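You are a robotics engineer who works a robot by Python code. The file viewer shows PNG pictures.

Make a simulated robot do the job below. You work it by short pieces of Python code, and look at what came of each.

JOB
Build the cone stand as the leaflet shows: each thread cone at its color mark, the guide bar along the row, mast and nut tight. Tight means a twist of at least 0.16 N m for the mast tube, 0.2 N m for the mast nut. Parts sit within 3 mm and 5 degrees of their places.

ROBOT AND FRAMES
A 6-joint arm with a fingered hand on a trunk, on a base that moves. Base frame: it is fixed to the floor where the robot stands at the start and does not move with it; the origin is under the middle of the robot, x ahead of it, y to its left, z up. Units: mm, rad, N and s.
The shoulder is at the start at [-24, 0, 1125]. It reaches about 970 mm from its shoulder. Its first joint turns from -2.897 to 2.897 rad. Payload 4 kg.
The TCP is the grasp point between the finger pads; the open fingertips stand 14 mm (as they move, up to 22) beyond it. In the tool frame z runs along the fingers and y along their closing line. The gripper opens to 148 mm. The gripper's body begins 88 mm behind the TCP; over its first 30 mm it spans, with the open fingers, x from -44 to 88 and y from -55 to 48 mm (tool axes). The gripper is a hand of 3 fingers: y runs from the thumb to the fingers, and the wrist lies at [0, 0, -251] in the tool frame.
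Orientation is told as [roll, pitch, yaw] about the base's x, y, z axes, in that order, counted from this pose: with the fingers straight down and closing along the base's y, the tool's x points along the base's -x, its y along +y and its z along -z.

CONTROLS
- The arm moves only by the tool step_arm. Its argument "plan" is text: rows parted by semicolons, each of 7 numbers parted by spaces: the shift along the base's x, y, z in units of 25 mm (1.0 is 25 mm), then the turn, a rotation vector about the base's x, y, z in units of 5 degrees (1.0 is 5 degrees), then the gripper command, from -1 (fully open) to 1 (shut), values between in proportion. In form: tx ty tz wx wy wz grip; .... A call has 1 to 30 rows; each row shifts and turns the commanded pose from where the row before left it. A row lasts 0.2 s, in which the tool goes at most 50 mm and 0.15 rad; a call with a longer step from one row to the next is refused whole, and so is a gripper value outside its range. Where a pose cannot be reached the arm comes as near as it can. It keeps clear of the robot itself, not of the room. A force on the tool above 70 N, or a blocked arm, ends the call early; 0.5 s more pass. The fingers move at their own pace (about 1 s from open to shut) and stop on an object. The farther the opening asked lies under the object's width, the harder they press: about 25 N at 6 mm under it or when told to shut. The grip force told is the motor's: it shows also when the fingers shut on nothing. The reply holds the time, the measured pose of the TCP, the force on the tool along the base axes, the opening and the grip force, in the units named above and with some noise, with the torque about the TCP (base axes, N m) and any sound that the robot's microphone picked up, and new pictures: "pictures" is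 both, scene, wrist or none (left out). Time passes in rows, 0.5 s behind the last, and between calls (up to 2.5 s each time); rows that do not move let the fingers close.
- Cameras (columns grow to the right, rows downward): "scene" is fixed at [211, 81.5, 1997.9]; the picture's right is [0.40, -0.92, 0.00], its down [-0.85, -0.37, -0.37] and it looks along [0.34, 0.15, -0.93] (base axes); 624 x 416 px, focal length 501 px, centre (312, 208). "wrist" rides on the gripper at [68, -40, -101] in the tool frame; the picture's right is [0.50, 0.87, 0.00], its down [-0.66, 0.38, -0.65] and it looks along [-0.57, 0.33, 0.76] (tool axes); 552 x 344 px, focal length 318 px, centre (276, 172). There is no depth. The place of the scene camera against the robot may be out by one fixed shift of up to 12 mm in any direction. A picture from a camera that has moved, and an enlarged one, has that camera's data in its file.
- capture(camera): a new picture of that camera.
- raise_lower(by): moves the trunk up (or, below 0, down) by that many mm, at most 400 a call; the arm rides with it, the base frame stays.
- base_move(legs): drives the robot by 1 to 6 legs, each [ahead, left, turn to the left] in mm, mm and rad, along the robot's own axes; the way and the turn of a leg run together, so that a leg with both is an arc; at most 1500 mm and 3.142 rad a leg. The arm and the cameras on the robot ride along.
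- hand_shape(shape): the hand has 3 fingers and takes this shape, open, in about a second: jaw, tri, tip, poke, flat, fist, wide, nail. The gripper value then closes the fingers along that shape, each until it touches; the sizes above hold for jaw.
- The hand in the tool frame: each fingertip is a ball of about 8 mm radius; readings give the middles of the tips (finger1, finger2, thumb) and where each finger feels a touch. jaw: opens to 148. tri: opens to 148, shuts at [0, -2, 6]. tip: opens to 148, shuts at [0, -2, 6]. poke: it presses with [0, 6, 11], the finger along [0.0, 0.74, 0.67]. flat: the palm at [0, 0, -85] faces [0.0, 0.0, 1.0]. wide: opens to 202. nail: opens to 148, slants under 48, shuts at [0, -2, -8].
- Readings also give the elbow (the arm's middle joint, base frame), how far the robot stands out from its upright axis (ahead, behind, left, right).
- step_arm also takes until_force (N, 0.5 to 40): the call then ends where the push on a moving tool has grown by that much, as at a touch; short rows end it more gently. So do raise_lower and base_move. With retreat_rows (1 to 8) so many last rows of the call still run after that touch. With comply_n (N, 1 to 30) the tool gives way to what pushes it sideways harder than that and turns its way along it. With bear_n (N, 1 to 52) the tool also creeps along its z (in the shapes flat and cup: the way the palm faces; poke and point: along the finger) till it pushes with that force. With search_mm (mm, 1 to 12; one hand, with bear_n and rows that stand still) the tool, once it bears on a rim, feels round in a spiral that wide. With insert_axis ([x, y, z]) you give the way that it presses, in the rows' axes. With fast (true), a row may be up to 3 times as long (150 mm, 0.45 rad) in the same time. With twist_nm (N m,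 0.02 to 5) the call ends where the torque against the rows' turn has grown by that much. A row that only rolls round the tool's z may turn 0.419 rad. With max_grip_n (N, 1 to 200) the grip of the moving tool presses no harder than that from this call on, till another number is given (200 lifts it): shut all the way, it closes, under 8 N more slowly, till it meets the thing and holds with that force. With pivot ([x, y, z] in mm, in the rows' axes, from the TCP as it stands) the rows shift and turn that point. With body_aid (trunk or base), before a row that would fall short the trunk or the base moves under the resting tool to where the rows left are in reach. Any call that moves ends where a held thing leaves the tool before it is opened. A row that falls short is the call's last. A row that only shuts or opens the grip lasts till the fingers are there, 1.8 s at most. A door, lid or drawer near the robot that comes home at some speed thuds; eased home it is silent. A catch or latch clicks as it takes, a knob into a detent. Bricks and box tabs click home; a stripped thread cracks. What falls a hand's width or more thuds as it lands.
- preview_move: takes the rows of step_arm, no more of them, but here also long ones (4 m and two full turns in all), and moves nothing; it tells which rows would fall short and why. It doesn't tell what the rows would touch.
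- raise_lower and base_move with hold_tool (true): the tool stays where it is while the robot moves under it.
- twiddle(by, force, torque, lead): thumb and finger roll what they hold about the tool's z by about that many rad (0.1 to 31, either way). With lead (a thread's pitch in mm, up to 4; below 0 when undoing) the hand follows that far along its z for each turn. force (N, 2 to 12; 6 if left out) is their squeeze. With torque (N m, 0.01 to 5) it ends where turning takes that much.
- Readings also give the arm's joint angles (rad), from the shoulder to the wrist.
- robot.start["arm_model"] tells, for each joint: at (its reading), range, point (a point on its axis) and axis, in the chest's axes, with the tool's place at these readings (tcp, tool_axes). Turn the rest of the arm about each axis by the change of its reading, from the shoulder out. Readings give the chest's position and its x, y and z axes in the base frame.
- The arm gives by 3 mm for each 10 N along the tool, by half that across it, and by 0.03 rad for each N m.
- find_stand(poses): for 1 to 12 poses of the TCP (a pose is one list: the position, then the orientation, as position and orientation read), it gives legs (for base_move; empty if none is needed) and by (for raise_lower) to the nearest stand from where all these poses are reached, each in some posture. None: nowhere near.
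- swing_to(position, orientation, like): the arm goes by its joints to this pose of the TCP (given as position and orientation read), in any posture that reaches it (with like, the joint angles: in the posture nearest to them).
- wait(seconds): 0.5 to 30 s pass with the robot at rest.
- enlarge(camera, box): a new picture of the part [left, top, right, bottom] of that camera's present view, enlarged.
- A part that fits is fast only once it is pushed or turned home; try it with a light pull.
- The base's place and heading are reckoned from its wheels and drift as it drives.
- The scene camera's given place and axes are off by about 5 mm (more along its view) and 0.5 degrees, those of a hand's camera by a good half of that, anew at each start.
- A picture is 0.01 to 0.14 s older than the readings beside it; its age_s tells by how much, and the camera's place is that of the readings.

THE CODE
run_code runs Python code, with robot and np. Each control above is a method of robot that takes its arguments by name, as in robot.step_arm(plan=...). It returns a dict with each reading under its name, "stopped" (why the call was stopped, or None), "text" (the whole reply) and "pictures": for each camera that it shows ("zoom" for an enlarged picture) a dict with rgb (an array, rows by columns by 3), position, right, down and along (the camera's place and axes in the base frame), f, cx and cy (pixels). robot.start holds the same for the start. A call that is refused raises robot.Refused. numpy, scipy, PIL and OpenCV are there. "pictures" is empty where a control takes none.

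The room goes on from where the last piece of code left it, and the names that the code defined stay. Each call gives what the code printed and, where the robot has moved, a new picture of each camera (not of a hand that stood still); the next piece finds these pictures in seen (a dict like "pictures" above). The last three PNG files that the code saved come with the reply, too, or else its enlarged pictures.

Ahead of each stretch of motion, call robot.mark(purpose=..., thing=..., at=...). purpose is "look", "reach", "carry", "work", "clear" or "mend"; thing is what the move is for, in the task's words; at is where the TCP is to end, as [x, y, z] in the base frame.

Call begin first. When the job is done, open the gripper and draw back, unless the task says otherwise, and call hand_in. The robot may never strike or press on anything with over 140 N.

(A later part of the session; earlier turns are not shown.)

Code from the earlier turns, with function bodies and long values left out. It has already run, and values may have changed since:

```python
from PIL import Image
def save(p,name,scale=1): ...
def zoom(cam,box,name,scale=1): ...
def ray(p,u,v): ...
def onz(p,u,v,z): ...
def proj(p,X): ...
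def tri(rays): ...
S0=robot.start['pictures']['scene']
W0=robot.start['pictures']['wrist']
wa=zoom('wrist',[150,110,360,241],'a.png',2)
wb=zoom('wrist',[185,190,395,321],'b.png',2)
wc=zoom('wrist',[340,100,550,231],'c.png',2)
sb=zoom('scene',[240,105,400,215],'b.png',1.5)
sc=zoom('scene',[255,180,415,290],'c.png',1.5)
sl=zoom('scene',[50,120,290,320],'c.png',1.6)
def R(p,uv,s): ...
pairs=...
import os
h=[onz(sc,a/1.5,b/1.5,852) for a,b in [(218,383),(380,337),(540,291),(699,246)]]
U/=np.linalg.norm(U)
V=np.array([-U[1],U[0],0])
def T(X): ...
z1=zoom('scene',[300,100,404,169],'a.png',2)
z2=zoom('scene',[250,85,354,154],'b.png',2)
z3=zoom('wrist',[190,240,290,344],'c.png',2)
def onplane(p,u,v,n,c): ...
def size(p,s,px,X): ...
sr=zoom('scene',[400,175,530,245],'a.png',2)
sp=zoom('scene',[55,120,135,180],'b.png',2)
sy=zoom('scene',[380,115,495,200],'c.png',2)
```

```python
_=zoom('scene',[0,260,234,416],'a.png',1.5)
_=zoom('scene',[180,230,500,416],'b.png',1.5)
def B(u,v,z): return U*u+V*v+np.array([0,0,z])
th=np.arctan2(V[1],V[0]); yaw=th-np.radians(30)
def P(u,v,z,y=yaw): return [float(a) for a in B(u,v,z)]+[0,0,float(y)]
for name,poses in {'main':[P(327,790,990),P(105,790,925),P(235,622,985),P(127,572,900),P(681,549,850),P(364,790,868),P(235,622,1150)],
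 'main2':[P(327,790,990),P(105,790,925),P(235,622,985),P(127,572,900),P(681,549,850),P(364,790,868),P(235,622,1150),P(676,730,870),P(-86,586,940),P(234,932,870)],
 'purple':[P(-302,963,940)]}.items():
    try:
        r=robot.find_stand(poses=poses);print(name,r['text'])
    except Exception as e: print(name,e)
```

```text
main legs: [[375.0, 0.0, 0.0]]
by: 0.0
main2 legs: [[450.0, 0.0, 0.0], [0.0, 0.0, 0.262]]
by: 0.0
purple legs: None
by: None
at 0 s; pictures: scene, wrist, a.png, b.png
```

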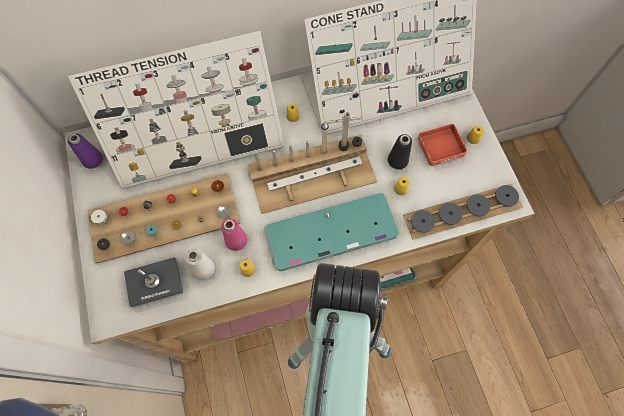

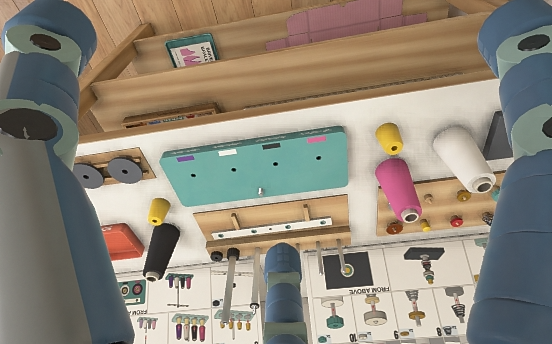

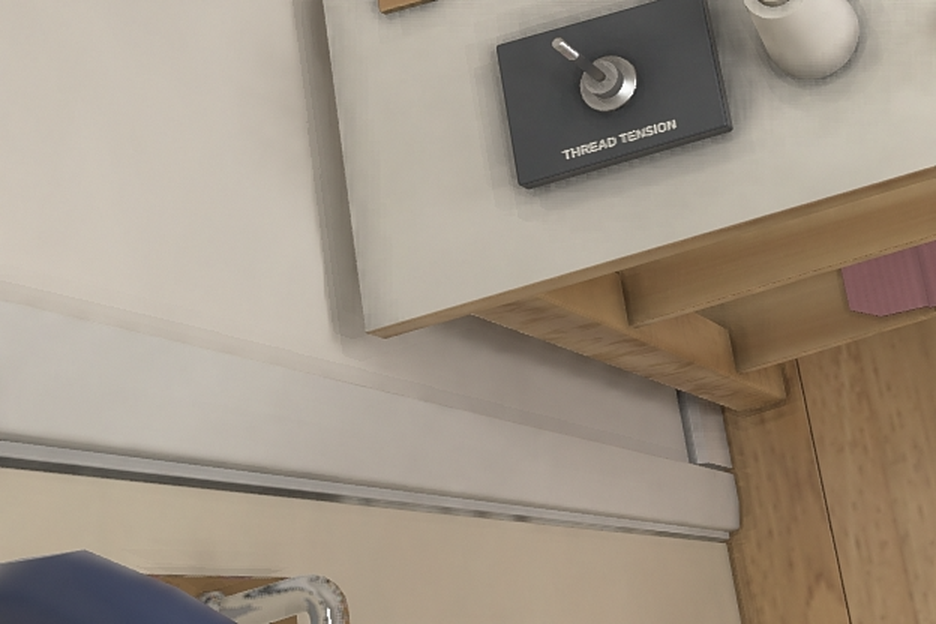

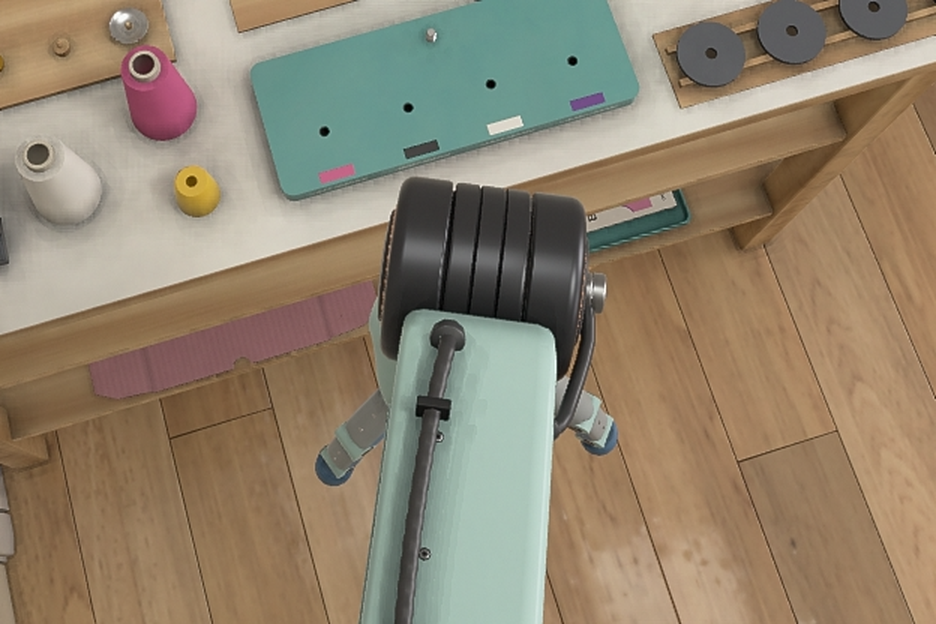

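```python
from scipy.spatial.transform import Rotation as Rot
from scipy.optimize import least_squares
AM=robot.start['arm_model']
q0=np.array(AM['at']);PT=np.array(AM['point']);AX=np.array(AM['axis']);RG=np.array(AM['range'])
tcp0=np.array(AM['tcp']);TA=np.array(AM['tool_axes']).T
J=[0,1,3,4,5,6]
def fk(q,pts=False):
    Rm=np.eye(3);t=np.zeros(3);out=[]
    for j in J:
        out.append(Rm@PT[j]+t)
        r=Rot.from_rotvec(AX[j]/np.linalg.norm(AX[j])*(q[j]-q0[j])).as_matrix()
        t=t+Rm@(PT[j]-r@PT[j]);Rm=Rm@r
    if pts: return Rm@tcp0+t,Rm@TA,out
    return Rm@tcp0+t,Rm@TA
R0=np.diag([-1.,1,-1])
def Rori(o): return Rot.from_euler('xyz',o).as_matrix()@R0
def oriR(Rm): return Rot.from_matrix(Rm@R0.T).as_euler('xyz')
def ik(p,Rm,cp,cR,qi=None):
    pc=cR.T@(p-cp);Rc=cR.T@Rm
    qi=q0 if qi is None else np.array(qi)
    def f(x):
        q=np.zeros(7);q[J]=x;a,b=fk(q)
        return np.r_[a-pc,200*Rot.from_matrix(b@Rc.T).as_rotvec()]
    s=least_squares(f,np.clip(qi[J],RG[J,0]+1e-3,RG[J,1]-1e-3),bounds=(RG[J,0],RG[J,1]))
    q=np.zeros(7);q[J]=s.x;return q,np.linalg.norm(s.fun)
cp0=np.array(robot.start['chest position']);cR0=np.array(robot.start['chest axes']).T
a,b=fk(q0);print(cR0@a+cp0,cR0@b)
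for x in [600,650,680,700,720,750]:
    p=np.array([x,86,900.]);q,e=ik(p,R0,cp0,cR0);print(x,np.round(q,2).tolist(),round(e,1))
    d=(p-np.array(robot.start['position']))/25
    r=robot.preview_move(plan=f"{d[0]} {d[1]} {d[2]} 0 0 0 -1");print('   ',r['text'])
```

```text
[ 335.5   86.  1168.1] [[-1.  0.  0.]
 [ 0.  1.  0.]
 [-0. -0. -1.]]
600 [-0.14, 0.81, 0.0, 1.24, -0.02, 0.96, -1.42] 0.0
    every row is in reach
fingertips at the last pose, as now bent (base frame): [[529.0, 128.0, 894.0], [671.0, 128.0, 894.0], [600.0, 5.0, 894.0]]
650 [-0.13, 0.96, 0.0, 0.92, -0.02, 1.13, -1.43] 0.0
    every row is in reach
fingertips at the last pose, as now bent (base frame): [[579.0, 128.0, 894.0], [721.0, 128.0, 894.0], [650.0, 5.0, 894.0]]
680 [-0.12, 1.11, 0.0, 0.62, -0.02, 1.29, -1.44] 0.0
    every row is in reach
fingertips at the last pose, as now bent (base frame): [[609.0, 128.0, 894.0], [751.0, 128.0, 894.0], [680.0, 5.0, 894.0]]
700 [-0.12, 1.3, 0.0, 0.21, -0.02, 1.48, -1.45] 3.2
    would fall short: row 1 (row 1: the arm is stretched; short by 6.0 mm and 0.0 rad; no clear posture reaches the last pose from here; it does with the base 100.0 mm ahead and 0.0 to the left; it does with the tool turned by [0.0, -0.262, 0.0] rad about the base axes; with body_aid the robot looks for a place from which the rows are in reach)
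fingertips at the last pose, as now bent (base frame): [[629.0, 128.0, 894.0], [771.0, 128.0, 894.0], [700.0, 5.0, 894.0]]
720 [-0.12, 1.3, 0.0, 0.21, -0.02, 1.43, -1.45] 15.6
    would fall short: row 1 (row 1: the arm is stretched; short by 32.0 mm and 0.0 rad; no clear posture reaches the last pose from here; it does with the base 100.0 mm ahead and 0.0 to the left; it does with the tool turned by [0.367, -0.367, 0.0] rad about the base axes; with body_aid the robot looks for a place from which the rows are in reach)
fingertips at the last pose, as now bent (base frame): [[649.0, 128.0, 894.0], [791.0, 128.0, 894.0], [720.0, 5.0, 894.0]]
750 [-0.11, 1.31, 0.0, 0.21, -0.02, 1.36, -1.46] 34.2
    would fall short: row 1 (row 1: the arm is stretched; short by 68.0 mm and 0.0 rad; no clear posture reaches the last pose from here; it does with the base 200.0 mm ahead and 0.0 to the left; it does with the tool turned by [0.0, -0.524, 0.0] rad about the base axes; with body_aid the robot looks for a place from which the rows are in reach)
fingertips at the last pose, as now bent (base frame): [[679.0, 128.0, 894.0], [821.0, 128.0, 894.0], [750.0, 5.0, 894.0]]
at 0 s; pictures: scene, wrist
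```

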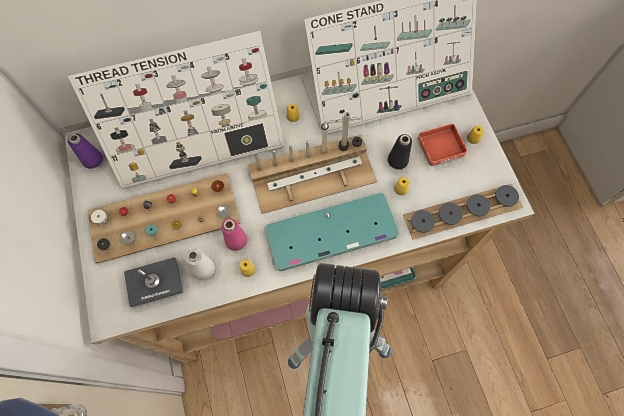

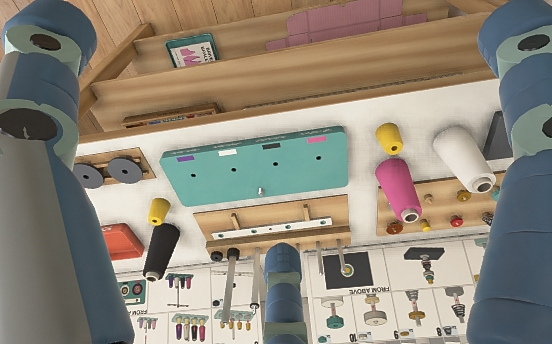

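```python
def leg(frm,to):
    dth=to[2]-frm[2];d=np.array(to[:2])-np.array(frm[:2])
    a=-(frm[2]+dth/2);c,s=np.cos(a),np.sin(a)
    k=1 if abs(dth)<1e-6 else (dth/2)/np.sin(dth/2)
    return [float(k*(c*d[0]-s*d[1])),float(k*(s*d[0]+c*d[1])),float(dth)]
tgt=B(300,165,0)
L=leg(robot.start['robot x, y, heading'],[tgt[0],tgt[1],th]);print(L)
robot.mark(purpose='reach',thing='mast tube',at=[float(a) for a in B(327,790,990)])
r=robot.base_move(legs=[L]);print(r['text'])
print({k:v for k,v in r['pictures']['scene'].items() if k!='rgb'})
last=r
```

```text
[261.9418910798611, -231.5969317337867, 0.6987760945311978]
clock: 3.0
position: [515.3, 154.0, 1168.3]
orientation: [-0.001, -0.001, 0.702]
force: [0.6, 0.6, 0.0]
wrist_torque: [0.03, 0.02, 0.0]
grip_width: 148.1
finger_force: 0.0
shape: jaw
fingertips: [[71.3, 41.0, 6.0], [-70.9, 40.9, 5.9], [-0.1, -82.0, 6.1]]
joint angles: [-0.267, -0.147, 0.0, 1.936, -0.037, 1.223, -1.293]
elbow: [323.8, -126.8, 1499.6]
trunk travel left (down, up): [-275.0, 42.0]
robot x, y, heading: [317.1, -127.8, 0.7]
stands out: [418.0, 278.0, 345.0, 260.0]
chest position: [274.6, -164.4, 1129.9]
chest axes: [[0.7565, 0.6404, -0.1325], [-0.6461, 0.7633, 0.0002], [0.1013, 0.0854, 0.9912]]
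{'position': array([ 210.9,   81.5, 1997.9]), 'right': array([ 0.4, -0.9,  0. ]), 'down': array([-0.9, -0.4, -0.4]), 'along': array([ 0.3,  0.1, -0.9]), 'f': 501.1, 'cx': 312.0, 'cy': 208.0, 'age_s': 0.084}
at 3 s; pictures: scene, wrist
```

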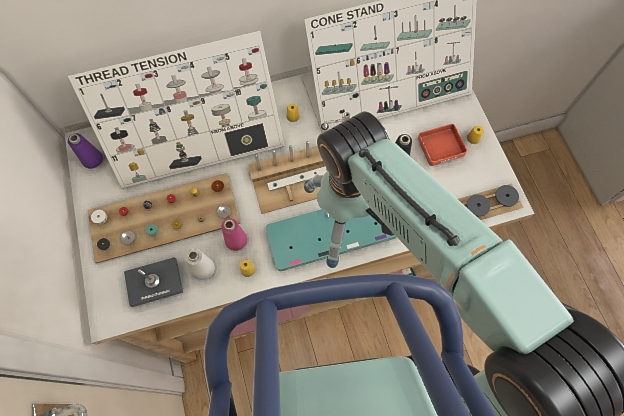

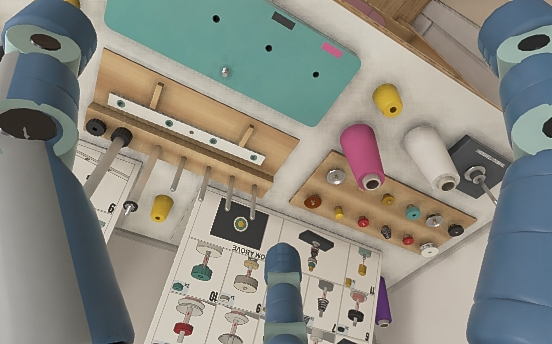

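```python
import cv2,glob
from scipy import ndimage as ndi
def camR(p): return np.array([p['right'],p['down'],p['along']],float).T
def orth(M):
    a,_,b=np.linalg.svd(M);return a@b
CAL={'he':np.zeros(6),'sc':np.zeros(6)}
def corr(p,cam):
    x=CAL['he'] if cam=='wrist' else CAL['sc']
    Rm=orth(camR(p));q=dict(p);q['position']=np.array(p['position'])+Rm@x[:3];Rn=Rm@Rot.from_rotvec(x[3:]).as_matrix()
    q['right'],q['down'],q['along']=Rn.T;return q
def projN(p,X):
    q=(X-np.array(p['position']))@camR(p);return np.stack([p['cx']+p['f']*q[...,0]/q[...,2],p['cy']+p['f']*q[...,1]/q[...,2]],-1)
def rectify(p,X,half,res,A=None):
    A=(U,V) if A is None else A
    n=int(round(half/res));g=np.arange(-n,n+1)*res
    G=np.array(X)+g[None,:,None]*A[0]-g[:,None,None]*A[1]
    uv=projN(p,G).astype(np.float32)-0.5
    return cv2.remap(np.asarray(p['rgb']).astype(np.uint8),uv[...,0],uv[...,1],cv2.INTER_CUBIC),n
def circ(p,X,rad,search=6,sign=0,tol=0.25,A=None):
    A=(U,V) if A is None else A
    half=rad*1.5+search+1;res=half/120
    im,n=rectify(p,X,half,res,A);f=ndi.gaussian_filter(im.astype(float),(1,1,0))
    gy,gx=np.gradient(f,axis=(0,1));ang=np.linspace(0,2*np.pi,72,endpoint=False);ca,sa=np.cos(ang),np.sin(ang)
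    best=(-1e9,);m=int(search/res);ii=np.arange(-m,m+1,1 if m<25 else 2)+n
    for rr in rad/res*np.linspace(1-tol/2,1+tol/2,5):
        xs=np.round(ii[None,:,None]+rr*ca).astype(int);ys=np.round(ii[:,None,None]+rr*sa).astype(int)
        xs,ys=np.broadcast_arrays(xs,ys)
        d=gx[ys,xs]*ca[:,None]+gy[ys,xs]*sa[:,None]
        d=np.linalg.norm(d,axis=-1) if sign==0 else np.maximum(sign*d.sum(-1),0)
        s=np.sqrt(d).mean(-1);k=np.unravel_index(s.argmax(),s.shape)
        if s[k]>best[0]: best=(s[k],ii[k[1]],ii[k[0]],rr)
    c=np.array(best[1:],float)
    for w in (5,3):
        rs=c[2]+np.arange(-w,w+.01,.25);xs=c[0]+rs[None]*ca[:,None];ys=c[1]+rs[None]*sa[:,None]
        pr=np.stack([ndi.map_coordinates(f[...,k],[ys,xs],order=1) for k in range(3)],-1);d=np.gradient(pr,axis=1)
        d=np.linalg.norm(d,axis=-1) if sign==0 else np.maximum(sign*d.sum(-1),0)
        d2=np.maximum(d-0.6*d.max(1,keepdims=True),0)+1e-9;rk=(d2*rs).sum(1)/d2.sum(1);wt=np.minimum(d.max(1)/(np.median(d.max(1))+1e-9),1)
        px=c[0]+rk*ca;py=c[1]+rk*sa
        s=least_squares(lambda c:wt*(np.hypot(px-c[0],py-c[1])-c[2]),c,loss='soft_l1',f_scale=0.5);c=s.x
    Xc=np.array(X)+(c[0]-n)*res*A[0]-(c[1]-n)*res*A[1]
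    dbg=im.copy()
    for a in ang[::3]: cv2.circle(dbg,(int(round(c[0]+c[2]*np.cos(a))),int(round(c[1]+c[2]*np.sin(a)))),1,(255,0,0),-1)
    return Xc,c[2]*res,float(np.median(np.abs(s.fun))*res),dbg
SZ={'wrist':(552,344),'scene':(624,416)}
def zoomat(cam,X,mm,full=None):
    full=full or robot.capture(camera=cam)['pictures'][cam]
    pc=corr(full,cam);uv=proj(pc,X);W,H=SZ[cam];dist=(np.array(X)-pc['position'])@pc['along']
    if dist<0 or not(4<uv[0]<W-4 and 4<uv[1]<H-4): return None
    h=min(H,max(H/6,2.4*mm*pc['f']/dist));w=h*W/H
    l=min(max(uv[0]-w/2,0),W-w);t=min(max(uv[1]-h/2,0),H-h)
    return robot.enlarge(camera=cam,box=[int(l),int(t),int(l+w),int(t+h)])['pictures']['zoom']
def montage(ims,name='m.png',cols=6,sz=170):
    rows=(len(ims)+cols-1)//cols;M=np.zeros((rows*sz,min(cols,len(ims))*sz,3),np.uint8)
    for i,(t,im) in enumerate(ims):
        a=cv2.resize(im,(sz,sz),interpolation=cv2.INTER_AREA);cv2.putText(a,t,(2,13),0,.45,(0,0,255),1);M[i//cols*sz:(i//cols+1)*sz,i%cols*sz:(i%cols+1)*sz]=a
    Image.fromarray(M).save(name)
# landmarks: place, radius, sign of the edge (outside brighter = 1)
LM={};KD={}
def lm(k,X,rad,sign): LM[k]=np.array(X,float);KD[k]=(rad,sign)
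for i in range(4): lm(f'h{i}',h[i],4.45,1)
for k,X in zip(['b1','b2','b3','b4'],[[652.5,376.1,848],[700.5,323,848],[749.5,270,848],[795.6,215.7,848]]): lm(k,X,5.8,1)
lm('bc',[724.5,296.6,848],3.5,1);lm('nut',[841.4,228.7,871.7],3.3,1);lm('tube',[815.8,256.5,1013.8],4.2,0)
lm('y0',[429,345,882],4.5,1);lm('pink',[482.7,402.2,955],8.5,1);lm('white',[387,440.4,955],8.5,1)
lm('y3',onz(z2,509/2,271/2,882),4.5,1);lm('y1',onz(sy,296/2,652/2,882),4.5,1);lm('y2',onz(sy,1027/2,144/2,882),4.5,1)
lm('black',onz(sy,307/2,236/2,955),8.5,1);lm('purple',onz(sp,329/2,253/2,955),8.5,1)
for i,uv in enumerate([(222,520),(487,446),(756,367),(1033,275)]): lm(f'd{i}',onz(sr,uv[0]/2,uv[1]/2,850),4.9,0)
OBS=[];VIEWS=[];STAND=1
def addview(p,cam,stand): VIEWS.append({'cam':cam,'pos':np.array(p['position'],float),'R':orth(camR(p)),'stand':stand});return len(VIEWS)-1
def measure(p,cam,k,search):
    pc=corr(p,cam);Xc,rad,e,dbg=circ(pc,LM[k],KD[k][0],search,KD[k][1]);uv=proj(pc,Xc)
    return np.array([(uv[0]-p['cx'])/p['f'],(uv[1]-p['cy'])/p['f']]),Xc,rad,e,dbg
def look(names,search=5,cam='wrist',add=True,show=True):
    full=robot.capture(camera=cam)['pictures'][cam];vi=addview(full,cam,STAND);ims=[]
    for k in names:
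        p=zoomat(cam,LM[k],KD[k][0]*1.5+search+1,full)
        if p is None: print(k,'not in view');continue
        n,Xc,rad,e,dbg=measure(p,cam,k,search);ims.append((k,dbg))
        print(vi,k,'d(u,v)',T(Xc-LM[k])[:2].round(2).tolist(),'r %.2f e %.2f'%(rad,e))
        if add: OBS.append((vi,k,n))
    if show and ims: montage(ims)
    return vi
def old(pics,cam,stand,search=7):
    ims=[];vi=addview(pics[0][0],cam,stand)
    for p,names in pics:
        for k in names:
            n,Xc,rad,e,dbg=measure(p,cam,k,search);ims.append((k,dbg));OBS.append((vi,k,n))
            print(vi,k,'d(u,v)',T(Xc-LM[k])[:2].round(2).tolist(),'r %.2f e %.2f'%(rad,e))
    return ims
ims=old([(sc,['h0','h1','h2','h3']),(sb,['b1','b2','bc','b3','b4']),(z1,['nut','tube']),(z2,['y3']),(sy,['y1','y2','black']),(sp,['purple']),(sl,['y0','pink','white']),(sr,['d0','d1','d2','d3'])],'scene',-1)
montage(ims,'a.png',8,140)
ims=old([(wa,['h0','h1','h2','h3','b1','b2','bc','b3','b4','y1']),(z3,['nut','tube']),(wc,['y0','pink','white'])],'wrist',0)
montage(ims,'b.png',8,140)
look(['h0','h1','h2','b1','b2','bc','b3','b4','nut','y0','y3','pink','white'],search=8)
```

```text
0 h0 d(u,v) [-0.08, -0.18] r 4.31 e 0.04
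0 h1 d(u,v) [0.06, -0.21] r 4.28 e 0.04
0 h2 d(u,v) [0.17, -0.39] r 4.31 e 0.04
0 h3 d(u,v) [-0.05, -0.33] r 4.33 e 0.05
0 b1 d(u,v) [3.46, 1.09] r 6.11 e 0.04
0 b2 d(u,v) [3.0, -0.06] r 6.13 e 0.06
0 bc d(u,v) [2.85, -0.66] r 3.52 e 0.03
0 b3 d(u,v) [1.89, -2.02] r 6.13 e 0.05
0 b4 d(u,v) [1.8, -0.9] r 6.12 e 0.05
0 nut d(u,v) [2.05, -0.8] r 3.33 e 0.04
0 tube d(u,v) [1.89, -0.43] r 4.18 e 0.03
0 y3 d(u,v) [0.1, 0.03] r 4.56 e 0.03
0 y1 d(u,v) [-0.03, -0.06] r 4.55 e 0.03
0 y2 d(u,v) [-0.04, -0.04] r 4.54 e 0.04
0 black d(u,v) [0.1, -0.08] r 8.29 e 0.03
0 purple d(u,v) [0.16, -0.1] r 8.30 e 0.03
0 y0 d(u,v) [3.86, 2.03] r 4.44 e 0.02
0 pink d(u,v) [4.0, 1.1] r 8.19 e 0.04
0 white d(u,v) [4.06, 3.48] r 8.25 e 0.05
0 d0 d(u,v) [0.07, -0.27] r 5.02 e 0.04
0 d1 d(u,v) [0.04, -0.34] r 5.01 e 0.04
0 d2 d(u,v) [-0.07, -0.22] r 5.02 e 0.03
0 d3 d(u,v) [-0.17, -0.21] r 5.01 e 0.04
1 h0 d(u,v) [-6.81, 0.03] r 4.42 e 0.04
1 h1 d(u,v) [-4.7, 0.36] r 4.38 e 0.04
1 h2 d(u,v) [-2.81, 0.38] r 4.38 e 0.04
1 h3 d(u,v) [-1.24, 0.84] r 4.40 e 0.04
1 b1 d(u,v) [-3.9, 1.35] r 6.33 e 0.08
1 b2 d(u,v) [-3.26, 0.45] r 6.36 e 0.09
1 bc d(u,v) [-2.95, -0.36] r 3.53 e 0.02
1 b3 d(u,v) [-3.19, -1.35] r 6.36 e 0.05
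1 b4 d(u,v) [-2.28, -0.06] r 6.31 e 0.07
1 y1 d(u,v) [-2.32, -1.13] r 4.54 e 0.05
1 nut d(u,v) [-1.95, 0.73] r 3.30 e 0.02
1 tube d(u,v) [3.59, 1.25] r 3.72 e 0.06
1 y0 d(u,v) [-3.92, -2.01] r 4.59 e 0.04
1 pink d(u,v) [-3.79, -2.01] r 8.39 e 0.04
1 white d(u,v) [-5.23, -0.7] r 8.44 e 0.05
2 h0 d(u,v) [4.56, 5.03] r 3.91 e 0.11
2 h1 d(u,v) [-3.02, 2.33] r 4.77 e 0.08
2 h2 d(u,v) [-7.74, -5.64] r 3.89 e 0.13
2 b1 d(u,v) [3.4, 6.71] r 6.53 e 0.08
2 b2 d(u,v) [1.18, 7.04] r 6.65 e 0.10
2 bc d(u,v) [4.82, 4.43] r 3.74 e 0.10
2 b3 d(u,v) [-0.22, 6.3] r 6.47 e 0.10
2 b4 d(u,v) [-3.2, 7.29] r 5.11 e 0.11
2 nut d(u,v) [-7.78, 1.07] r 2.83 e 0.07
2 y0 d(u,v) [-8.04, -6.71] r 4.69 e 0.13
2 y3 d(u,v) [-4.39, -7.38] r 4.59 e 0.11
2 pink d(u,v) [0.78, -2.26] r 7.17 e 0.21
2 white d(u,v) [2.8, 5.51] r 7.32 e 0.13
at 3 s; pictures: a.png, b.png, m.png
```

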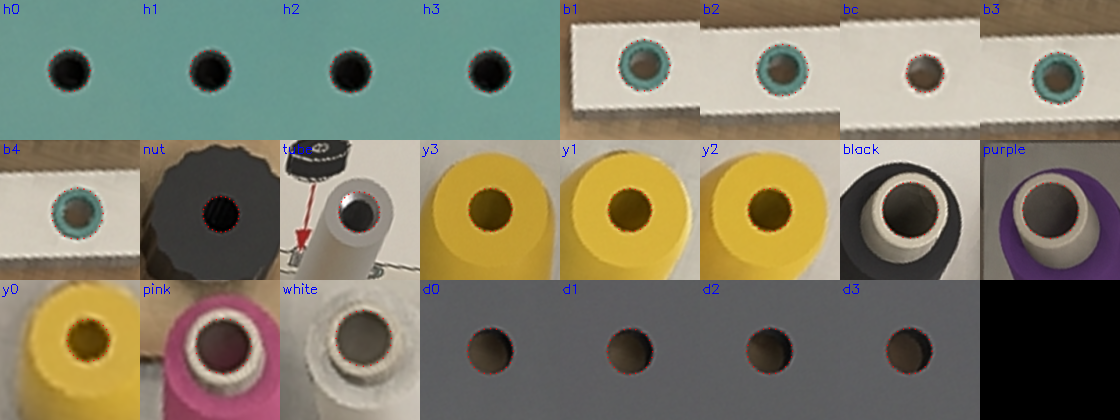

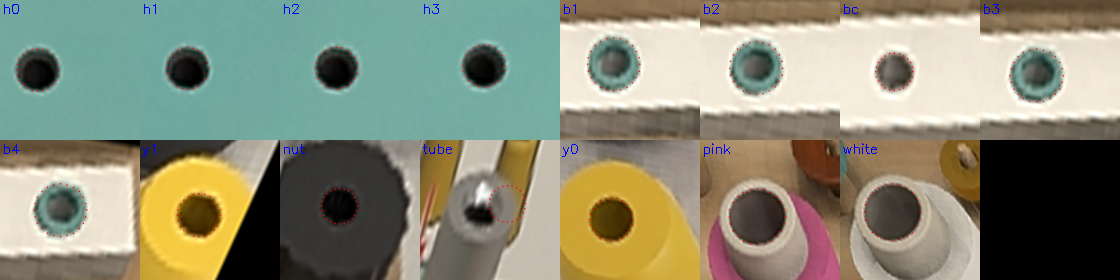

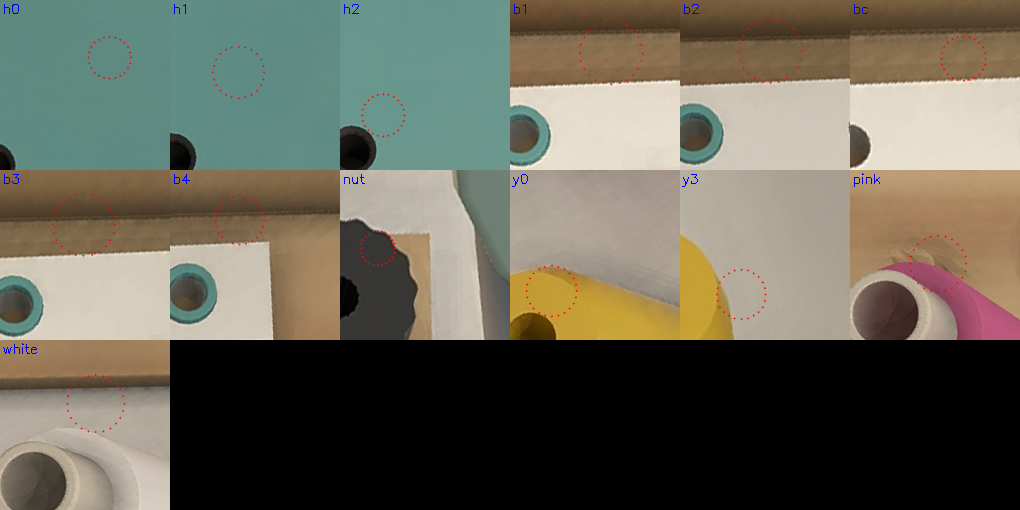

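```python
OBS=[o for o in OBS if o[0]!=2 and not(o[0]==1 and o[1]=='tube')]
for k in LM: LM[k]=LM[k]+B(-15,-10,0)
look(['h0','h1','h2','b1','b2','bc','b3','b4','nut','y0','y3','pink','white'],search=9)
GROUPZ=[['h0','h1','h2','h3'],['b1','b2','b3','b4'],['y0','y1','y2','y3'],['pink','white','black','purple'],['d0','d1','d2','d3']]
ST={0:np.zeros(3)}
FIXZ={}
def bundle(verbose=True):
    names=sorted({o[1] for o in OBS});ni={k:i for i,k in enumerate(names)}
    sts=sorted({v['stand'] for v in VIEWS if v['stand'] not in(-1,STAND)})
    wv=sorted({o[0] for o in OBS if VIEWS[o[0]]['cam']=='wrist'});wi={v:i for i,v in enumerate(wv)}
    x0=np.r_[CAL['he'],CAL['sc'],np.concatenate([ST.get(s,np.zeros(3)) for s in sts]),np.concatenate([LM[k] for k in names]),np.zeros(6*len(wv))]
    o1=12+3*len(sts);o2=o1+3*len(names);ov=np.array([o[0] for o in OBS]);ol=np.array([ni[o[1]] for o in OBS]);on=np.array([o[2] for o in OBS])
    c0=B(235,620,0)
    def res(x,raw=False):
        Xs=x[o1:o2].reshape(-1,3);Ps=np.zeros((len(VIEWS),3));Rs=np.zeros((len(VIEWS),3,3));nz=x[o2:].reshape(-1,6)
        for i in set(ov.tolist()):
            v=VIEWS[i];c=(x[:6]+nz[wi[i]]) if v['cam']=='wrist' else x[6:12]
            p=v['pos']+v['R']@c[:3];Rm=v['R']@Rot.from_rotvec(c[3:]).as_matrix()
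            if v['stand'] in sts:
                s=x[12+3*sts.index(v['stand']):][:3];Z=Rot.from_rotvec([0,0,s[2]]).as_matrix();p=Z@(p-c0)+c0+[s[0],s[1],0];Rm=Z@Rm
            Ps[i]=p;Rs[i]=Rm
        q=np.einsum('ni,nij->nj',Xs[ol]-Ps[ov],Rs[ov]);e=(q[:,:2]/q[:,2:]-on)*q[:,2:]
        if raw: return e
        r=[(e/0.12).ravel(),x[:3]/2.5,x[3:6]/0.005,x[6:9]/30,x[9:12]/0.02,(nz/np.array([.2,.2,.2,.0007,.0007,.0007])).ravel()]
        r+= [x[12:o1]/np.tile([30,30,.03],len(sts))]
        for g in GROUPZ:
            z=np.array([Xs[ni[k],2] for k in g if k in ni])
            if len(z): r.append((z-z.mean())/0.1)
        for k,(z,s) in FIXZ.items():
            if k in ni: r.append([(Xs[ni[k],2]-z)/s])
        r.append((Xs[:,2]-np.array([LM[k][2] for k in names]))/20)
        return np.concatenate(r)
    s=least_squares(res,x0,loss='soft_l1',f_scale=2,x_scale='jac');x=s.x
    CAL['he']=x[:6];CAL['sc']=x[6:12]
    for i,t in enumerate(sts): ST[t]=x[12+3*i:15+3*i]
    for k in names: LM[k]=x[o1+3*ni[k]:][:3].copy()
    e=np.linalg.norm(res(x,True),axis=1);sd=np.sqrt(np.diag(np.linalg.pinv(s.jac.T@s.jac)))
    print('rms %.2f'%np.sqrt((e**2).mean()),'worst',[(OBS[i][0],OBS[i][1],round(e[i],2)) for i in np.argsort(-e)[:3]])
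    print('he',x[:3].round(2).tolist(),np.degrees(x[3:6]).round(2).tolist(),'sd',sd[:3].round(2).tolist(),'sc',x[6:9],np.degrees(x[9:12]),{t:ST[t].round(3).tolist() for t in sts})
    if verbose:
        for k in (names if verbose is True else verbose): print(k,T(LM[k]),sd[o1+3*ni[k]:][:3])
bundle()
```

```text
3 h0 d(u,v) [-2.43, -5.09] r 4.52 e 0.01
3 h1 d(u,v) [-0.4, -3.47] r 4.52 e 0.01
3 h2 d(u,v) [1.47, -2.09] r 4.52 e 0.01
3 b1 d(u,v) [-0.54, -0.64] r 6.31 e 0.05
3 b2 d(u,v) [0.08, -0.27] r 6.30 e 0.05
3 bc d(u,v) [0.49, -0.31] r 3.63 e 0.02
3 b3 d(u,v) [0.09, -0.74] r 6.28 e 0.04
3 b4 d(u,v) [0.92, 1.87] r 6.29 e 0.04
3 nut d(u,v) [0.6, 3.07] r 3.44 e 0.04
3 y0 d(u,v) [3.07, -5.43] r 4.69 e 0.01
3 y3 d(u,v) [-6.13, 2.79] r 4.65 e 0.03
3 pink d(u,v) [2.29, -5.08] r 8.46 e 0.02
3 white d(u,v) [1.76, -5.39] r 8.47 e 0.01
rms 0.03 worst [(0, 'bc', np.float64(0.05)), (0, 'y0', np.float64(0.05)), (1, 'white', np.float64(0.05))]
he [-0.1, -0.22, 0.41] [-0.05, -0.11, 0.01] sd [2.49, 2.47, 2.47] sc [  6.5  14.  -24.9] [ 0.  -0.8 -1.1] {0: [-13.293, 2.068, 0.017]}
b1 [115.6 731.7 848.6] [3.5 4.7 4.9]
b2 [187.7 734.7 848.6] [3.8 4.2 4.9]
b3 [259.7 737.7 848.6] [4.2 3.8 4.9]
b4 [331.7 740.8 848.6] [4.7 3.5 4.9]
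bc [223.7 736.4 848.2] [4.  4.  4.9]
black [443.5 716.8 953.6] [5.2 3.1 3.8]
d0 [446.  537.4 850. ] [ 5.2  2.9 10. ]
d1 [519.3 538.3 850. ] [ 5.7  3.3 10. ]
d2 [594.8 540.5 850. ] [ 6.2  3.8 10. ]
d3 [674.8 545.4 850. ] [ 6.9  4.4 10. ]
h0 [112.6 555.2 858.9] [2.7 3.6 4.8]
h1 [184.6 556.6 858.9] [2.7 3.1 4.8]
h2 [256.7 558.1 858.9] [2.9 2.8 4.8]
h3 [328.8 559.6 858.9] [3.3 2.7 4.8]
nut [351.  785.7 871.9] [5.2 3.7 4.7]
pink [-11.9 614.9 953.6] [3.  4.9 3.8]
purple [-329.7  934.6  953.6] [ 4.6 10.4  3.8]
tube [ 314.   784.7 1013.8] [12.9  5.3 20. ]
white [-103.4  565.6  953.6] [3.4 5.4 3.8]
y0 [ -1.  536.1 881.4] [3.  4.3 4.5]
y1 [425.9 639.2 881.4] [4.4 2.9 4.5]
y2 [661.6 727.7 881.4] [7.  3.9 4.5]
y3 [212.8 923.5 881.4] [5.6 5.5 4.5]
at 3 s; pictures: m.png
```

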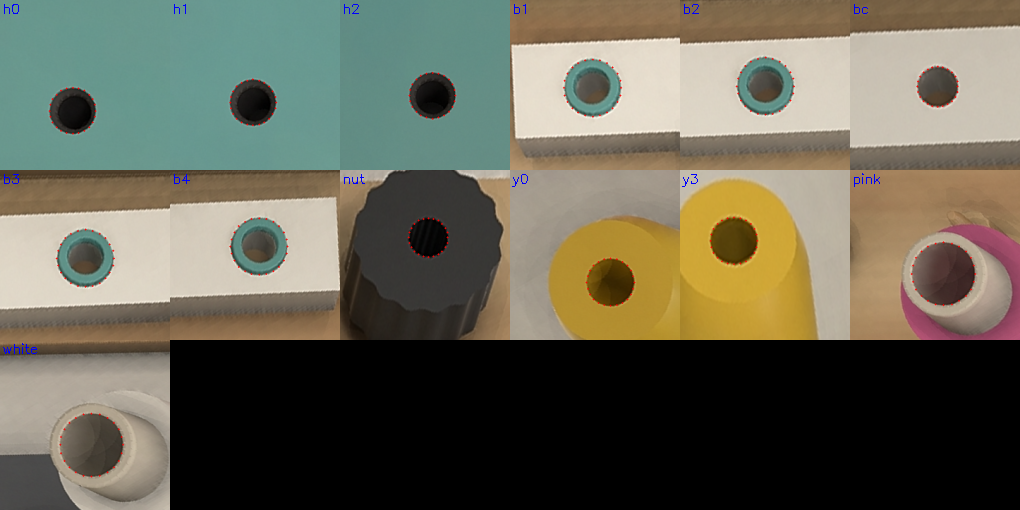

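```python
from scipy.spatial.transform import Slerp
from scipy.interpolate import PchipInterpolator
def G(w): return float(np.clip(1-w/74.,-1,1))
def TR(spin=0,tilt=0,toward=180):
    # spin: degrees ccw from 'camera looks along v'; tilt: the wrist leans that many degrees toward the direction (deg ccw from v)
    Rm=Rori([0,0,th-np.radians(30)+np.radians(spin)])
    a=th+np.radians(toward);d=np.array([np.cos(a),np.sin(a),0])
    return Rot.from_rotvec(np.cross([0,0,1],d)*np.radians(tilt)).as_matrix()@Rm
GR={'g':-1.0}
def cur(): return np.array(last['position'],float),Rori(last['orientation'])
def brief(r):
    print('t',r['clock'],'uvz',T(np.array(r['position'])),'ori',np.degrees(np.array(r['orientation'])-[0,0,th-np.radians(30)]),'F',T(np.array(r['force'],float)),'M',np.round(T(np.array(r['wrist_torque'],float)),3).tolist(),'w',r['grip_width'],'ff',r['finger_force'],'j7',r['joint angles'][6],'STOP' if r['stopped'] else '',r['stopped'] or '')
    std=('clock','position','orientation','force:','wrist_torque','grip_width','finger_force','shape','fingertips','joint angles','elbow','trunk travel','robot x','stands out','chest ')
    for l in r['text'].split('\n'):
        if not l.startswith(std) and not(r['stopped'] and r['stopped'] in l): print('   >',l)
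def step(rows,**kw):
    global last
    r=robot.step_arm(plan='; '.join(' '.join('%.4f'%a for a in row) for row in rows),**kw);last=r;GR['g']=rows[-1][6];brief(r);return r
def plan(wps,v=40,w=0.14,start=None,ease=True):
    # wps: (position, rotation or None, grip or None); a smooth path through them
    p,Rm=cur() if start is None else start;g=GR['g'];Ps=[p];Rs=[Rm];gs=[g];cost=[0]
    for a in wps:
        P_=np.array(a[0],float);R_=Rs[-1] if len(a)<2 or a[1] is None else a[1];g_=gs[-1] if len(a)<3 or a[2] is None else a[2];v_=v if len(a)<4 else a[3]
        cost.append(cost[-1]+max(np.linalg.norm(P_-Ps[-1])/v_,Rot.from_matrix(R_@Rs[-1].T).magnitude()/w,1e-3));Ps.append(P_);Rs.append(R_);gs.append(g_)
    cost=np.array(cost);f=PchipInterpolator(cost,np.array([T(a) for a in Ps])) if len(Ps)>2 else (lambda s:T(Ps[0])+(T(Ps[1])-T(Ps[0]))*s/cost[-1]);sl_=Slerp(cost,Rot.from_matrix(np.array(Rs)))
    n=max(1,int(np.ceil(cost[-1]))+(1 if ease and cost[-1]>2 else 0))
    while True:
        sp_=np.ones(n)
        if ease and n>2: sp_[0]=sp_[-1]=0.5
        ss=np.minimum(np.r_[0,np.cumsum(sp_)]/sp_.sum()*cost[-1],cost[-1]);rows=[]
        for s0,s1 in zip(ss[:-1],ss[1:]):
            rows.append(list(B(*(f(s1)-f(s0)))/25)+list(np.degrees((sl_(s1)*sl_(s0).inv()).as_rotvec())/5)+[float(np.interp(s1,cost,gs))])
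        A=np.array(rows)
        if np.linalg.norm(A[:,:3],axis=1).max()<1.98 and np.linalg.norm(A[:,3:6],axis=1).max()<1.7: return rows
        n+=1
def check(rows):
    t=robot.preview_move(plan='; '.join(' '.join('%.4f'%a for a in row) for row in rows))['text'];return t.split('\n')[0]
def go(wps,v=40,w=0.14,ease=True,**kw):
    rows=plan(wps,v,w,ease=ease)
    if len(rows)<=30:
        t=check(rows)
        if 'every row' not in t: print('NOT MOVED:',t);raise RuntimeError('reach')
    for i in range(0,len(rows),30):
        r=step(rows[i:i+30],**kw)
        if r['stopped']: break
    return r
def mark(p,t,X): robot.mark(purpose=p,thing=t,at=[float(a) for a in X])
Z=np.array([0,0,1.])
X=LM['tube'];mark('reach','mast tube',X-20*Z)
go([(X+60*Z,TR(0),G(60))])
print(last['joint angles'],last['chest position'])
```

```text
t 5.5 uvz [ 312.5  784.4 1072.3] ori [-0.1  0.2  0. ] F [ 0.4 -0.2 -0.1] M [0.001, -0.014, 0.02] w 59.1 ff 0.0 j7 -1.07  
   > joints allow a turn about the tool's z of: [4.014, -1.92]
[0.026, 0.703, 0.0, 0.916, 0.005, 1.391, -1.07] [274.5, -164.5, 1129.9]
at 5 s; pictures: scene, wrist
```

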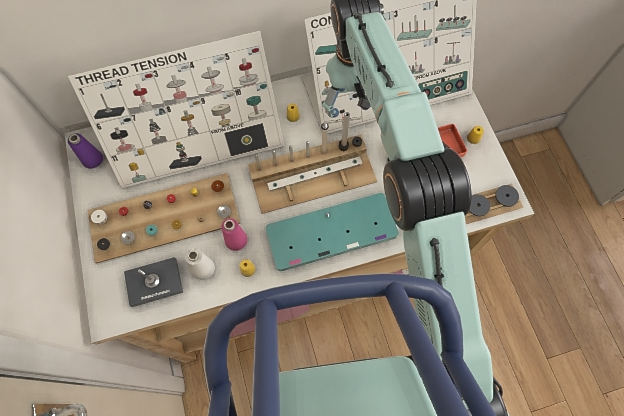

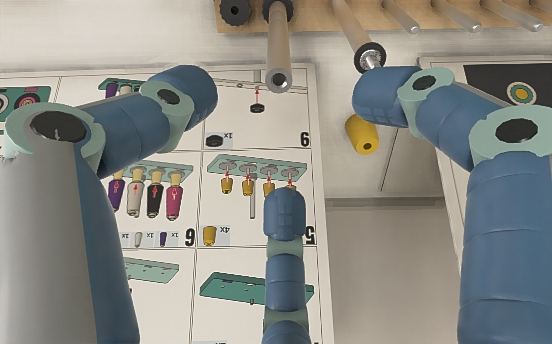

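```python
KD['tube']=(7,0)
look(['tube','nut','y3'],search=5)
wf=robot.capture(camera='wrist')['pictures']['wrist']
f1=zoom('wrist',[130,30,440,223],'a.png',2)
f2=zoom('wrist',[210,0,500,110],'b.png',2)
print(last['fingertips'])
p,Rm=cur()
for t in last['fingertips']: print(proj(wf,p+Rm@np.array(t)),proj(f1,p+Rm@np.array(t))*2)
print(Rm.T@(wf['position']-p));print(np.round(Rm.T@camR(wf),4).tolist())
```

```text
4 tube d(u,v) [-2.95, -5.29] r 7.33 e 0.01
4 nut d(u,v) [4.25, 2.11] r 2.93 e 0.08
4 y3 d(u,v) [-3.95, -4.32] r 4.75 e 0.01
[[32.5, 18.8, 5.5], [-31.5, 19.0, 6.3], [-0.3, -38.1, 5.7]]
[360.8 107.5] [822.1 276.4]
[277. 206.] [523.4 627. ]
[188.5 107.2] [208.3 275.2]
[  69.   -39.6 -102.2]
[[0.5001, -0.6546, -0.5669], [0.8661, 0.3778, 0.3277], [-0.0004, -0.6548, 0.7558]]
at 5 s; pictures: m.png, a.png, b.png
```

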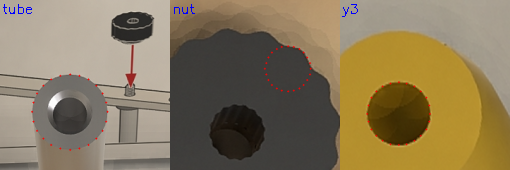

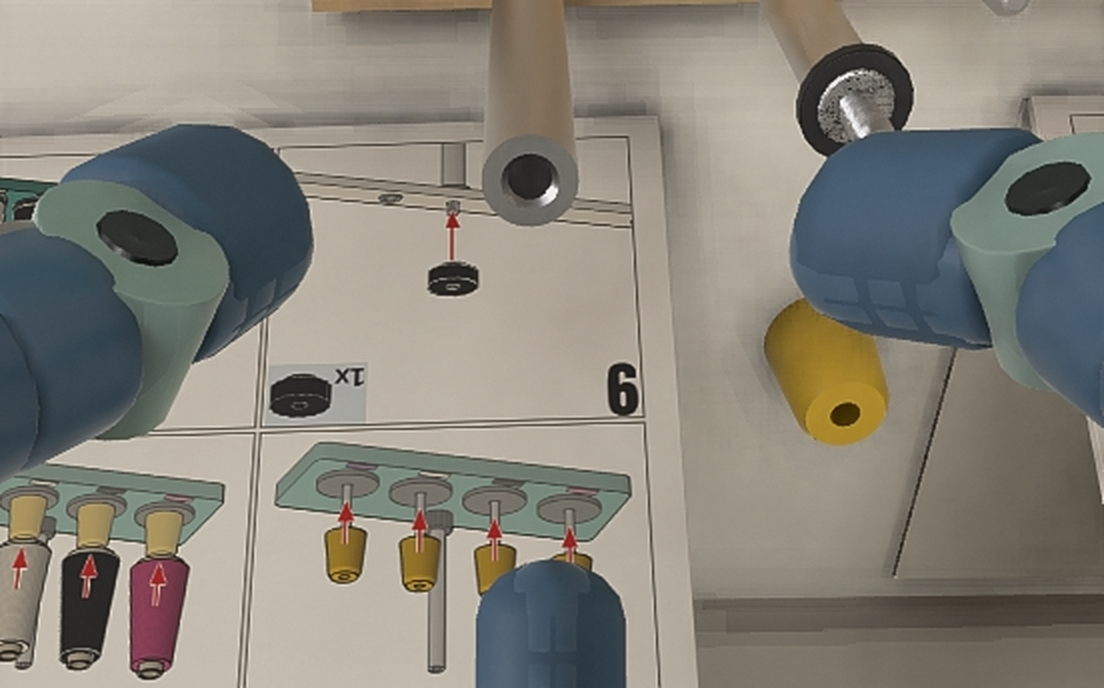

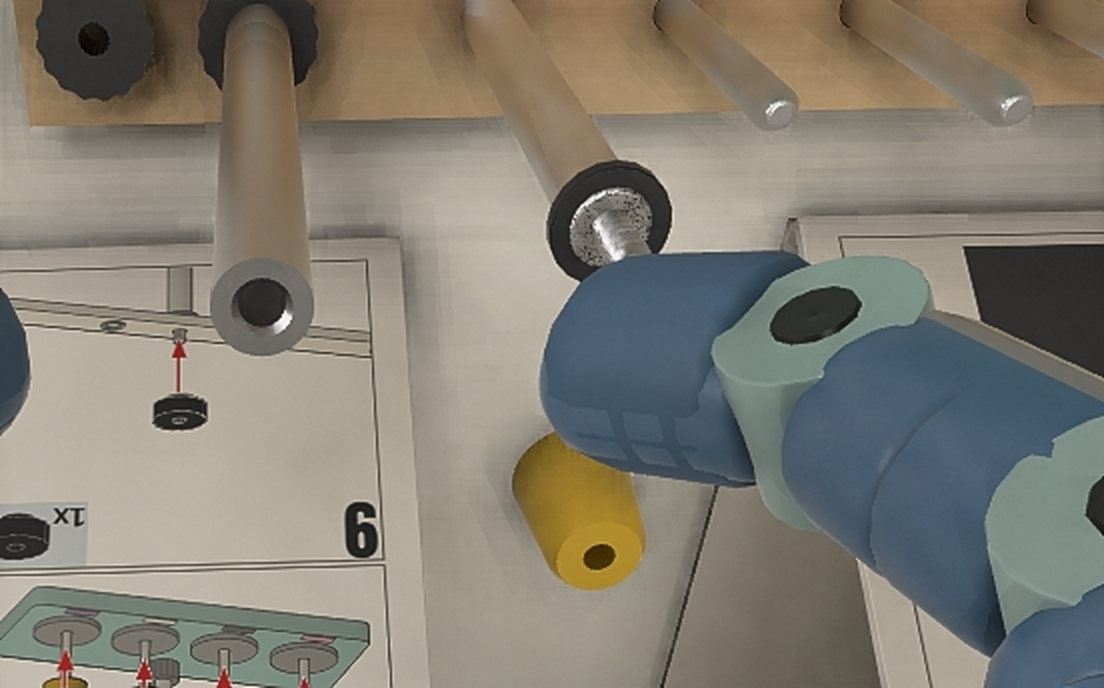

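```python
OBS=[o for o in OBS if not(o[0]==4 and o[1]=='nut')]
# centre line of the far finger
fz=robot.enlarge(camera='wrist',box=[238,180,330,237])['pictures']['zoom']
a=np.asarray(fz['rgb']).astype(float);blue=a[...,2]-a[...,0]
cs=[]
for row in range(130,260,20):
    s=blue[row-3:row+4].mean(0);m=np.where(s>8)[0];cs.append(((m.min()+m.max()+1)/2,row))
print(cs)
p,Rm=cur();Rtc=Rm.T@orth(camR(wf));ptc=Rm.T@(wf['position']-p)
TOOLOBS=[(np.array([-37*.866,37*.5,0.]),(np.mean([c[0] for c in cs])-fz['cx'])/fz['f'])]
TOOLOBS.append((np.array([37*.433,-37*.25,6.]),(552/2-f1['cx'])/f1['f']))
import inspect
def bundle(verbose=True):
    names=sorted({o[1] for o in OBS});ni={k:i for i,k in enumerate(names)}
    sts=sorted({v['stand'] for v in VIEWS if v['stand'] not in(-1,STAND)})
    wv=sorted({o[0] for o in OBS if VIEWS[o[0]]['cam']=='wrist'});wi={v:i for i,v in enumerate(wv)}
    x0=np.r_[CAL['he'],CAL['sc'],np.concatenate([ST.get(s,np.zeros(3)) for s in sts]),np.concatenate([LM[k] for k in names]),np.zeros(6*len(wv))]
    o1=12+3*len(sts);o2=o1+3*len(names);ov=np.array([o[0] for o in OBS]);ol=np.array([ni[o[1]] for o in OBS]);on=np.array([o[2] for o in OBS])
    c0=B(235,620,0);z0=np.array([LM[k][2] for k in names]);vs=sorted(set(ov.tolist()));vix=np.array([vs.index(i) for i in ov])
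    VP=np.array([VIEWS[i]['pos'] for i in vs]);VR=np.array([VIEWS[i]['R'] for i in vs]);isw=np.array([VIEWS[i]['cam']=='wrist' for i in vs])
    si=np.array([sts.index(VIEWS[i]['stand']) if VIEWS[i]['stand'] in sts else -1 for i in vs])
    def res(x,raw=False):
        Xs=x[o1:o2].reshape(-1,3);nz=x[o2:].reshape(-1,6);C=np.tile(x[6:12],(len(vs),1));C[isw]=x[:6]+nz
        Ps=VP+np.einsum('nij,nj->ni',VR,C[:,:3]);Rs=VR@Rot.from_rotvec(C[:,3:]).as_matrix()
        S_=np.vstack([x[12:o1].reshape(-1,3),np.zeros(3)])[si];Zr=Rot.from_rotvec(S_*[0,0,1]).as_matrix()
        Ps=np.einsum('nij,nj->ni',Zr,Ps-c0)+c0+S_*[1,1,0];Rs=Zr@Rs
        q=np.einsum('ni,nij->nj',Xs[ol]-Ps[vix],Rs[vix]);e=(q[:,:2]/q[:,2:]-on)*q[:,2:]
        if raw: return e
        r=[(e/0.08).ravel(),x[:3]/3,x[3:6]/0.005,x[6:9]/30,x[9:12]/0.02,(nz/np.array([.15,.15,.15,.0006,.0006,.0006])).ravel()]
        r+= [x[12:o1]/np.tile([30,30,.03],len(sts))]
        Rh=Rtc@Rot.from_rotvec(x[3:6]).as_matrix()
        for Pt,nx in TOOLOBS:
            q=(Pt-ptc-Rtc@x[:3])@Rh;r.append([(q[0]-nx*q[2])/0.3])
        for g in GROUPZ:
            z=np.array([Xs[ni[k],2] for k in g if k in ni])
            if len(z): r.append((z-z.mean())/0.1)
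        for k,(z,s) in FIXZ.items():
            if k in ni: r.append([(Xs[ni[k],2]-z)/s])
        r.append((Xs[:,2]-z0)/20)
        return np.concatenate(r)
    s=least_squares(res,x0,loss='soft_l1',f_scale=2,x_scale='jac',max_nfev=40);x=s.x
    CAL['he']=x[:6];CAL['sc']=x[6:12]
    for i,t in enumerate(sts): ST[t]=x[12+3*i:15+3*i]
    for k in names: LM[k]=x[o1+3*ni[k]:][:3].copy()
    e=np.linalg.norm(res(x,True),axis=1);sd=np.sqrt(np.diag(np.linalg.pinv(s.jac.T@s.jac)))
    print('rms %.2f'%np.sqrt((e**2).mean()),'worst',[(OBS[i][0],OBS[i][1],round(float(e[i]),2)) for i in np.argsort(-e)[:3]],'view noise',np.abs(x[o2:].reshape(-1,6)[:,:3]).max().round(2))
    print('he',x[:3].round(2).tolist(),np.degrees(x[3:6]).round(2).tolist(),'sd',sd[:3].round(2).tolist(),{t:ST[t].round(3).tolist() for t in sts})
    if verbose:
        for k in (names if verbose is True else verbose): print(k,T(LM[k]),sd[o1+3*ni[k]:][:3])
bundle(['tube','nut','h0','y3'])
look(['nut'],search=3)
```

```text
[(np.float64(279.5), 130), (np.float64(280.0), 150), (np.float64(279.5), 170), (np.float64(279.5), 190), (np.float64(279.5), 210), (np.float64(279.5), 230), (np.float64(280.0), 250)]
rms 0.03 worst [(0, 'y0', 0.05), (0, 'bc', 0.05), (1, 'b1', 0.05)] view noise 0.07
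he [-3.42, -0.43, 4.45] [-0.06, -0.19, 0.11] sd [0.39, 2.43, 2.66] {0: [-6.955, 6.47, 0.017]}
tube [ 314.7  778.5 1017.9] [2.  1.8 3.1]
nut [350.6 779.7 879.5] [1.9 1.7 3.1]
h0 [118.1 555.9 866.8] [1.2 2.7 3.1]
y3 [216.4 914.2 888.7] [2.5 2.1 3.1]
5 nut d(u,v) [0.27, -0.33] r 3.40 e 0.05
at 5 s; pictures: m.png
```

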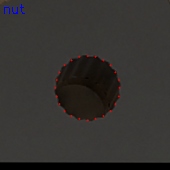

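```python
X=LM['tube'];p,Rm=cur()
go([(X+20*Z,TR(0),G(45)),(X-22*Z,TR(0),G(36))],v=22)
look(['tube'],search=4)
bundle(['tube','nut','h0'])
p,Rm=cur();print('tube in tool',Rm.T@(LM['tube']-p),last['fingertips'])
```

```text
t 7.0 uvz [315.2 777.5 996.3] ori [-0.1  0.1  0.2] F [-0.8  0.   0.3] M [-0.006, -0.008, 0.01] w 34.6 ff 0.1 j7 -1.077  
   > joints allow a turn about the tool's z of: [4.014, -1.92]
6 tube d(u,v) [0.62, -0.38] r 6.93 e 0.02
rms 0.03 worst [(4, 'tube', 0.06), (0, 'bc', 0.05), (3, 'h0', 0.05)] view noise 0.21
he [-3.42, 0.92, 2.45] [-0.05, -0.21, 0.11] sd [0.35, 2.18, 2.25] {0: [-6.7, 6.354, 0.017]}
tube [ 315.   778.3 1019.8] [1.4 1.2 2.7]
nut [350.9 779.1 882.1] [1.5 1.2 2.7]
h0 [118.5 555.6 869.4] [1.  2.1 2.7]
tube in tool [ -0.5   0.6 -23.5] [[20.4, 11.2, 5.7], [-20.5, 12.3, 6.5], [-0.4, -25.1, 5.6]]
at 7 s; pictures: scene, wrist, m.png
```

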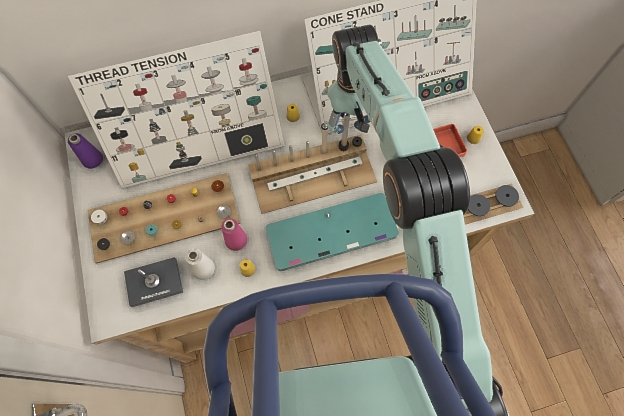

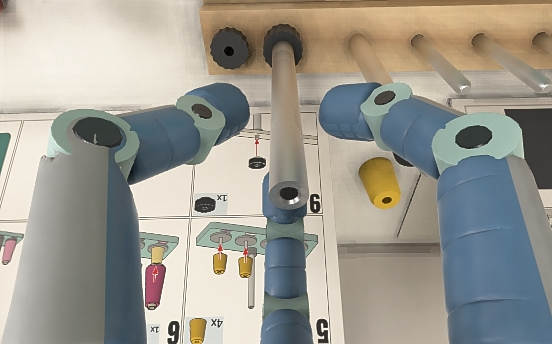

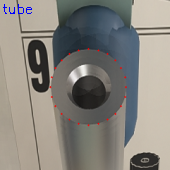

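```python
def still(g,n=1,**kw): return step([[0,0,0,0,0,0,g]]*n,**kw)
d=LM['tube']-cur()[0]
step([[d[0]/25,d[1]/25,0,0,0,0,G(24)],[0,0,0,0,0,0,1]],max_grip_n=20)
print(last['fingertips'])
look(['tube'],search=3,add=False)
p,Rm=cur();print('tube in tool',Rm.T@(LM['tube']-p))
```

```text
t 8.6 uvz [316.9 779.5 996.9] ori [-0.1  0.1  0.2] F [ 0.3  0.2 -0.2] M [0.014, 0.001, 0.02] w 10.5 ff 19.9 j7 -1.077  
   > touch: [[6.1, 4.3, 5.4], [-6.4, 3.9, 5.1], [-0.8, -7.3, 4.8]]
   > joints allow a turn about the tool's z of: [4.014, -1.92]
[[10.3, 5.7, 5.2], [-11.3, 6.1, 5.2], [-0.9, -10.8, 5.2]]
7 tube d(u,v) [0.2, -0.11] r 7.04 e 0.02
tube in tool [  2.    1.  -22.9]
at 9 s; pictures: scene, wrist, m.png
```

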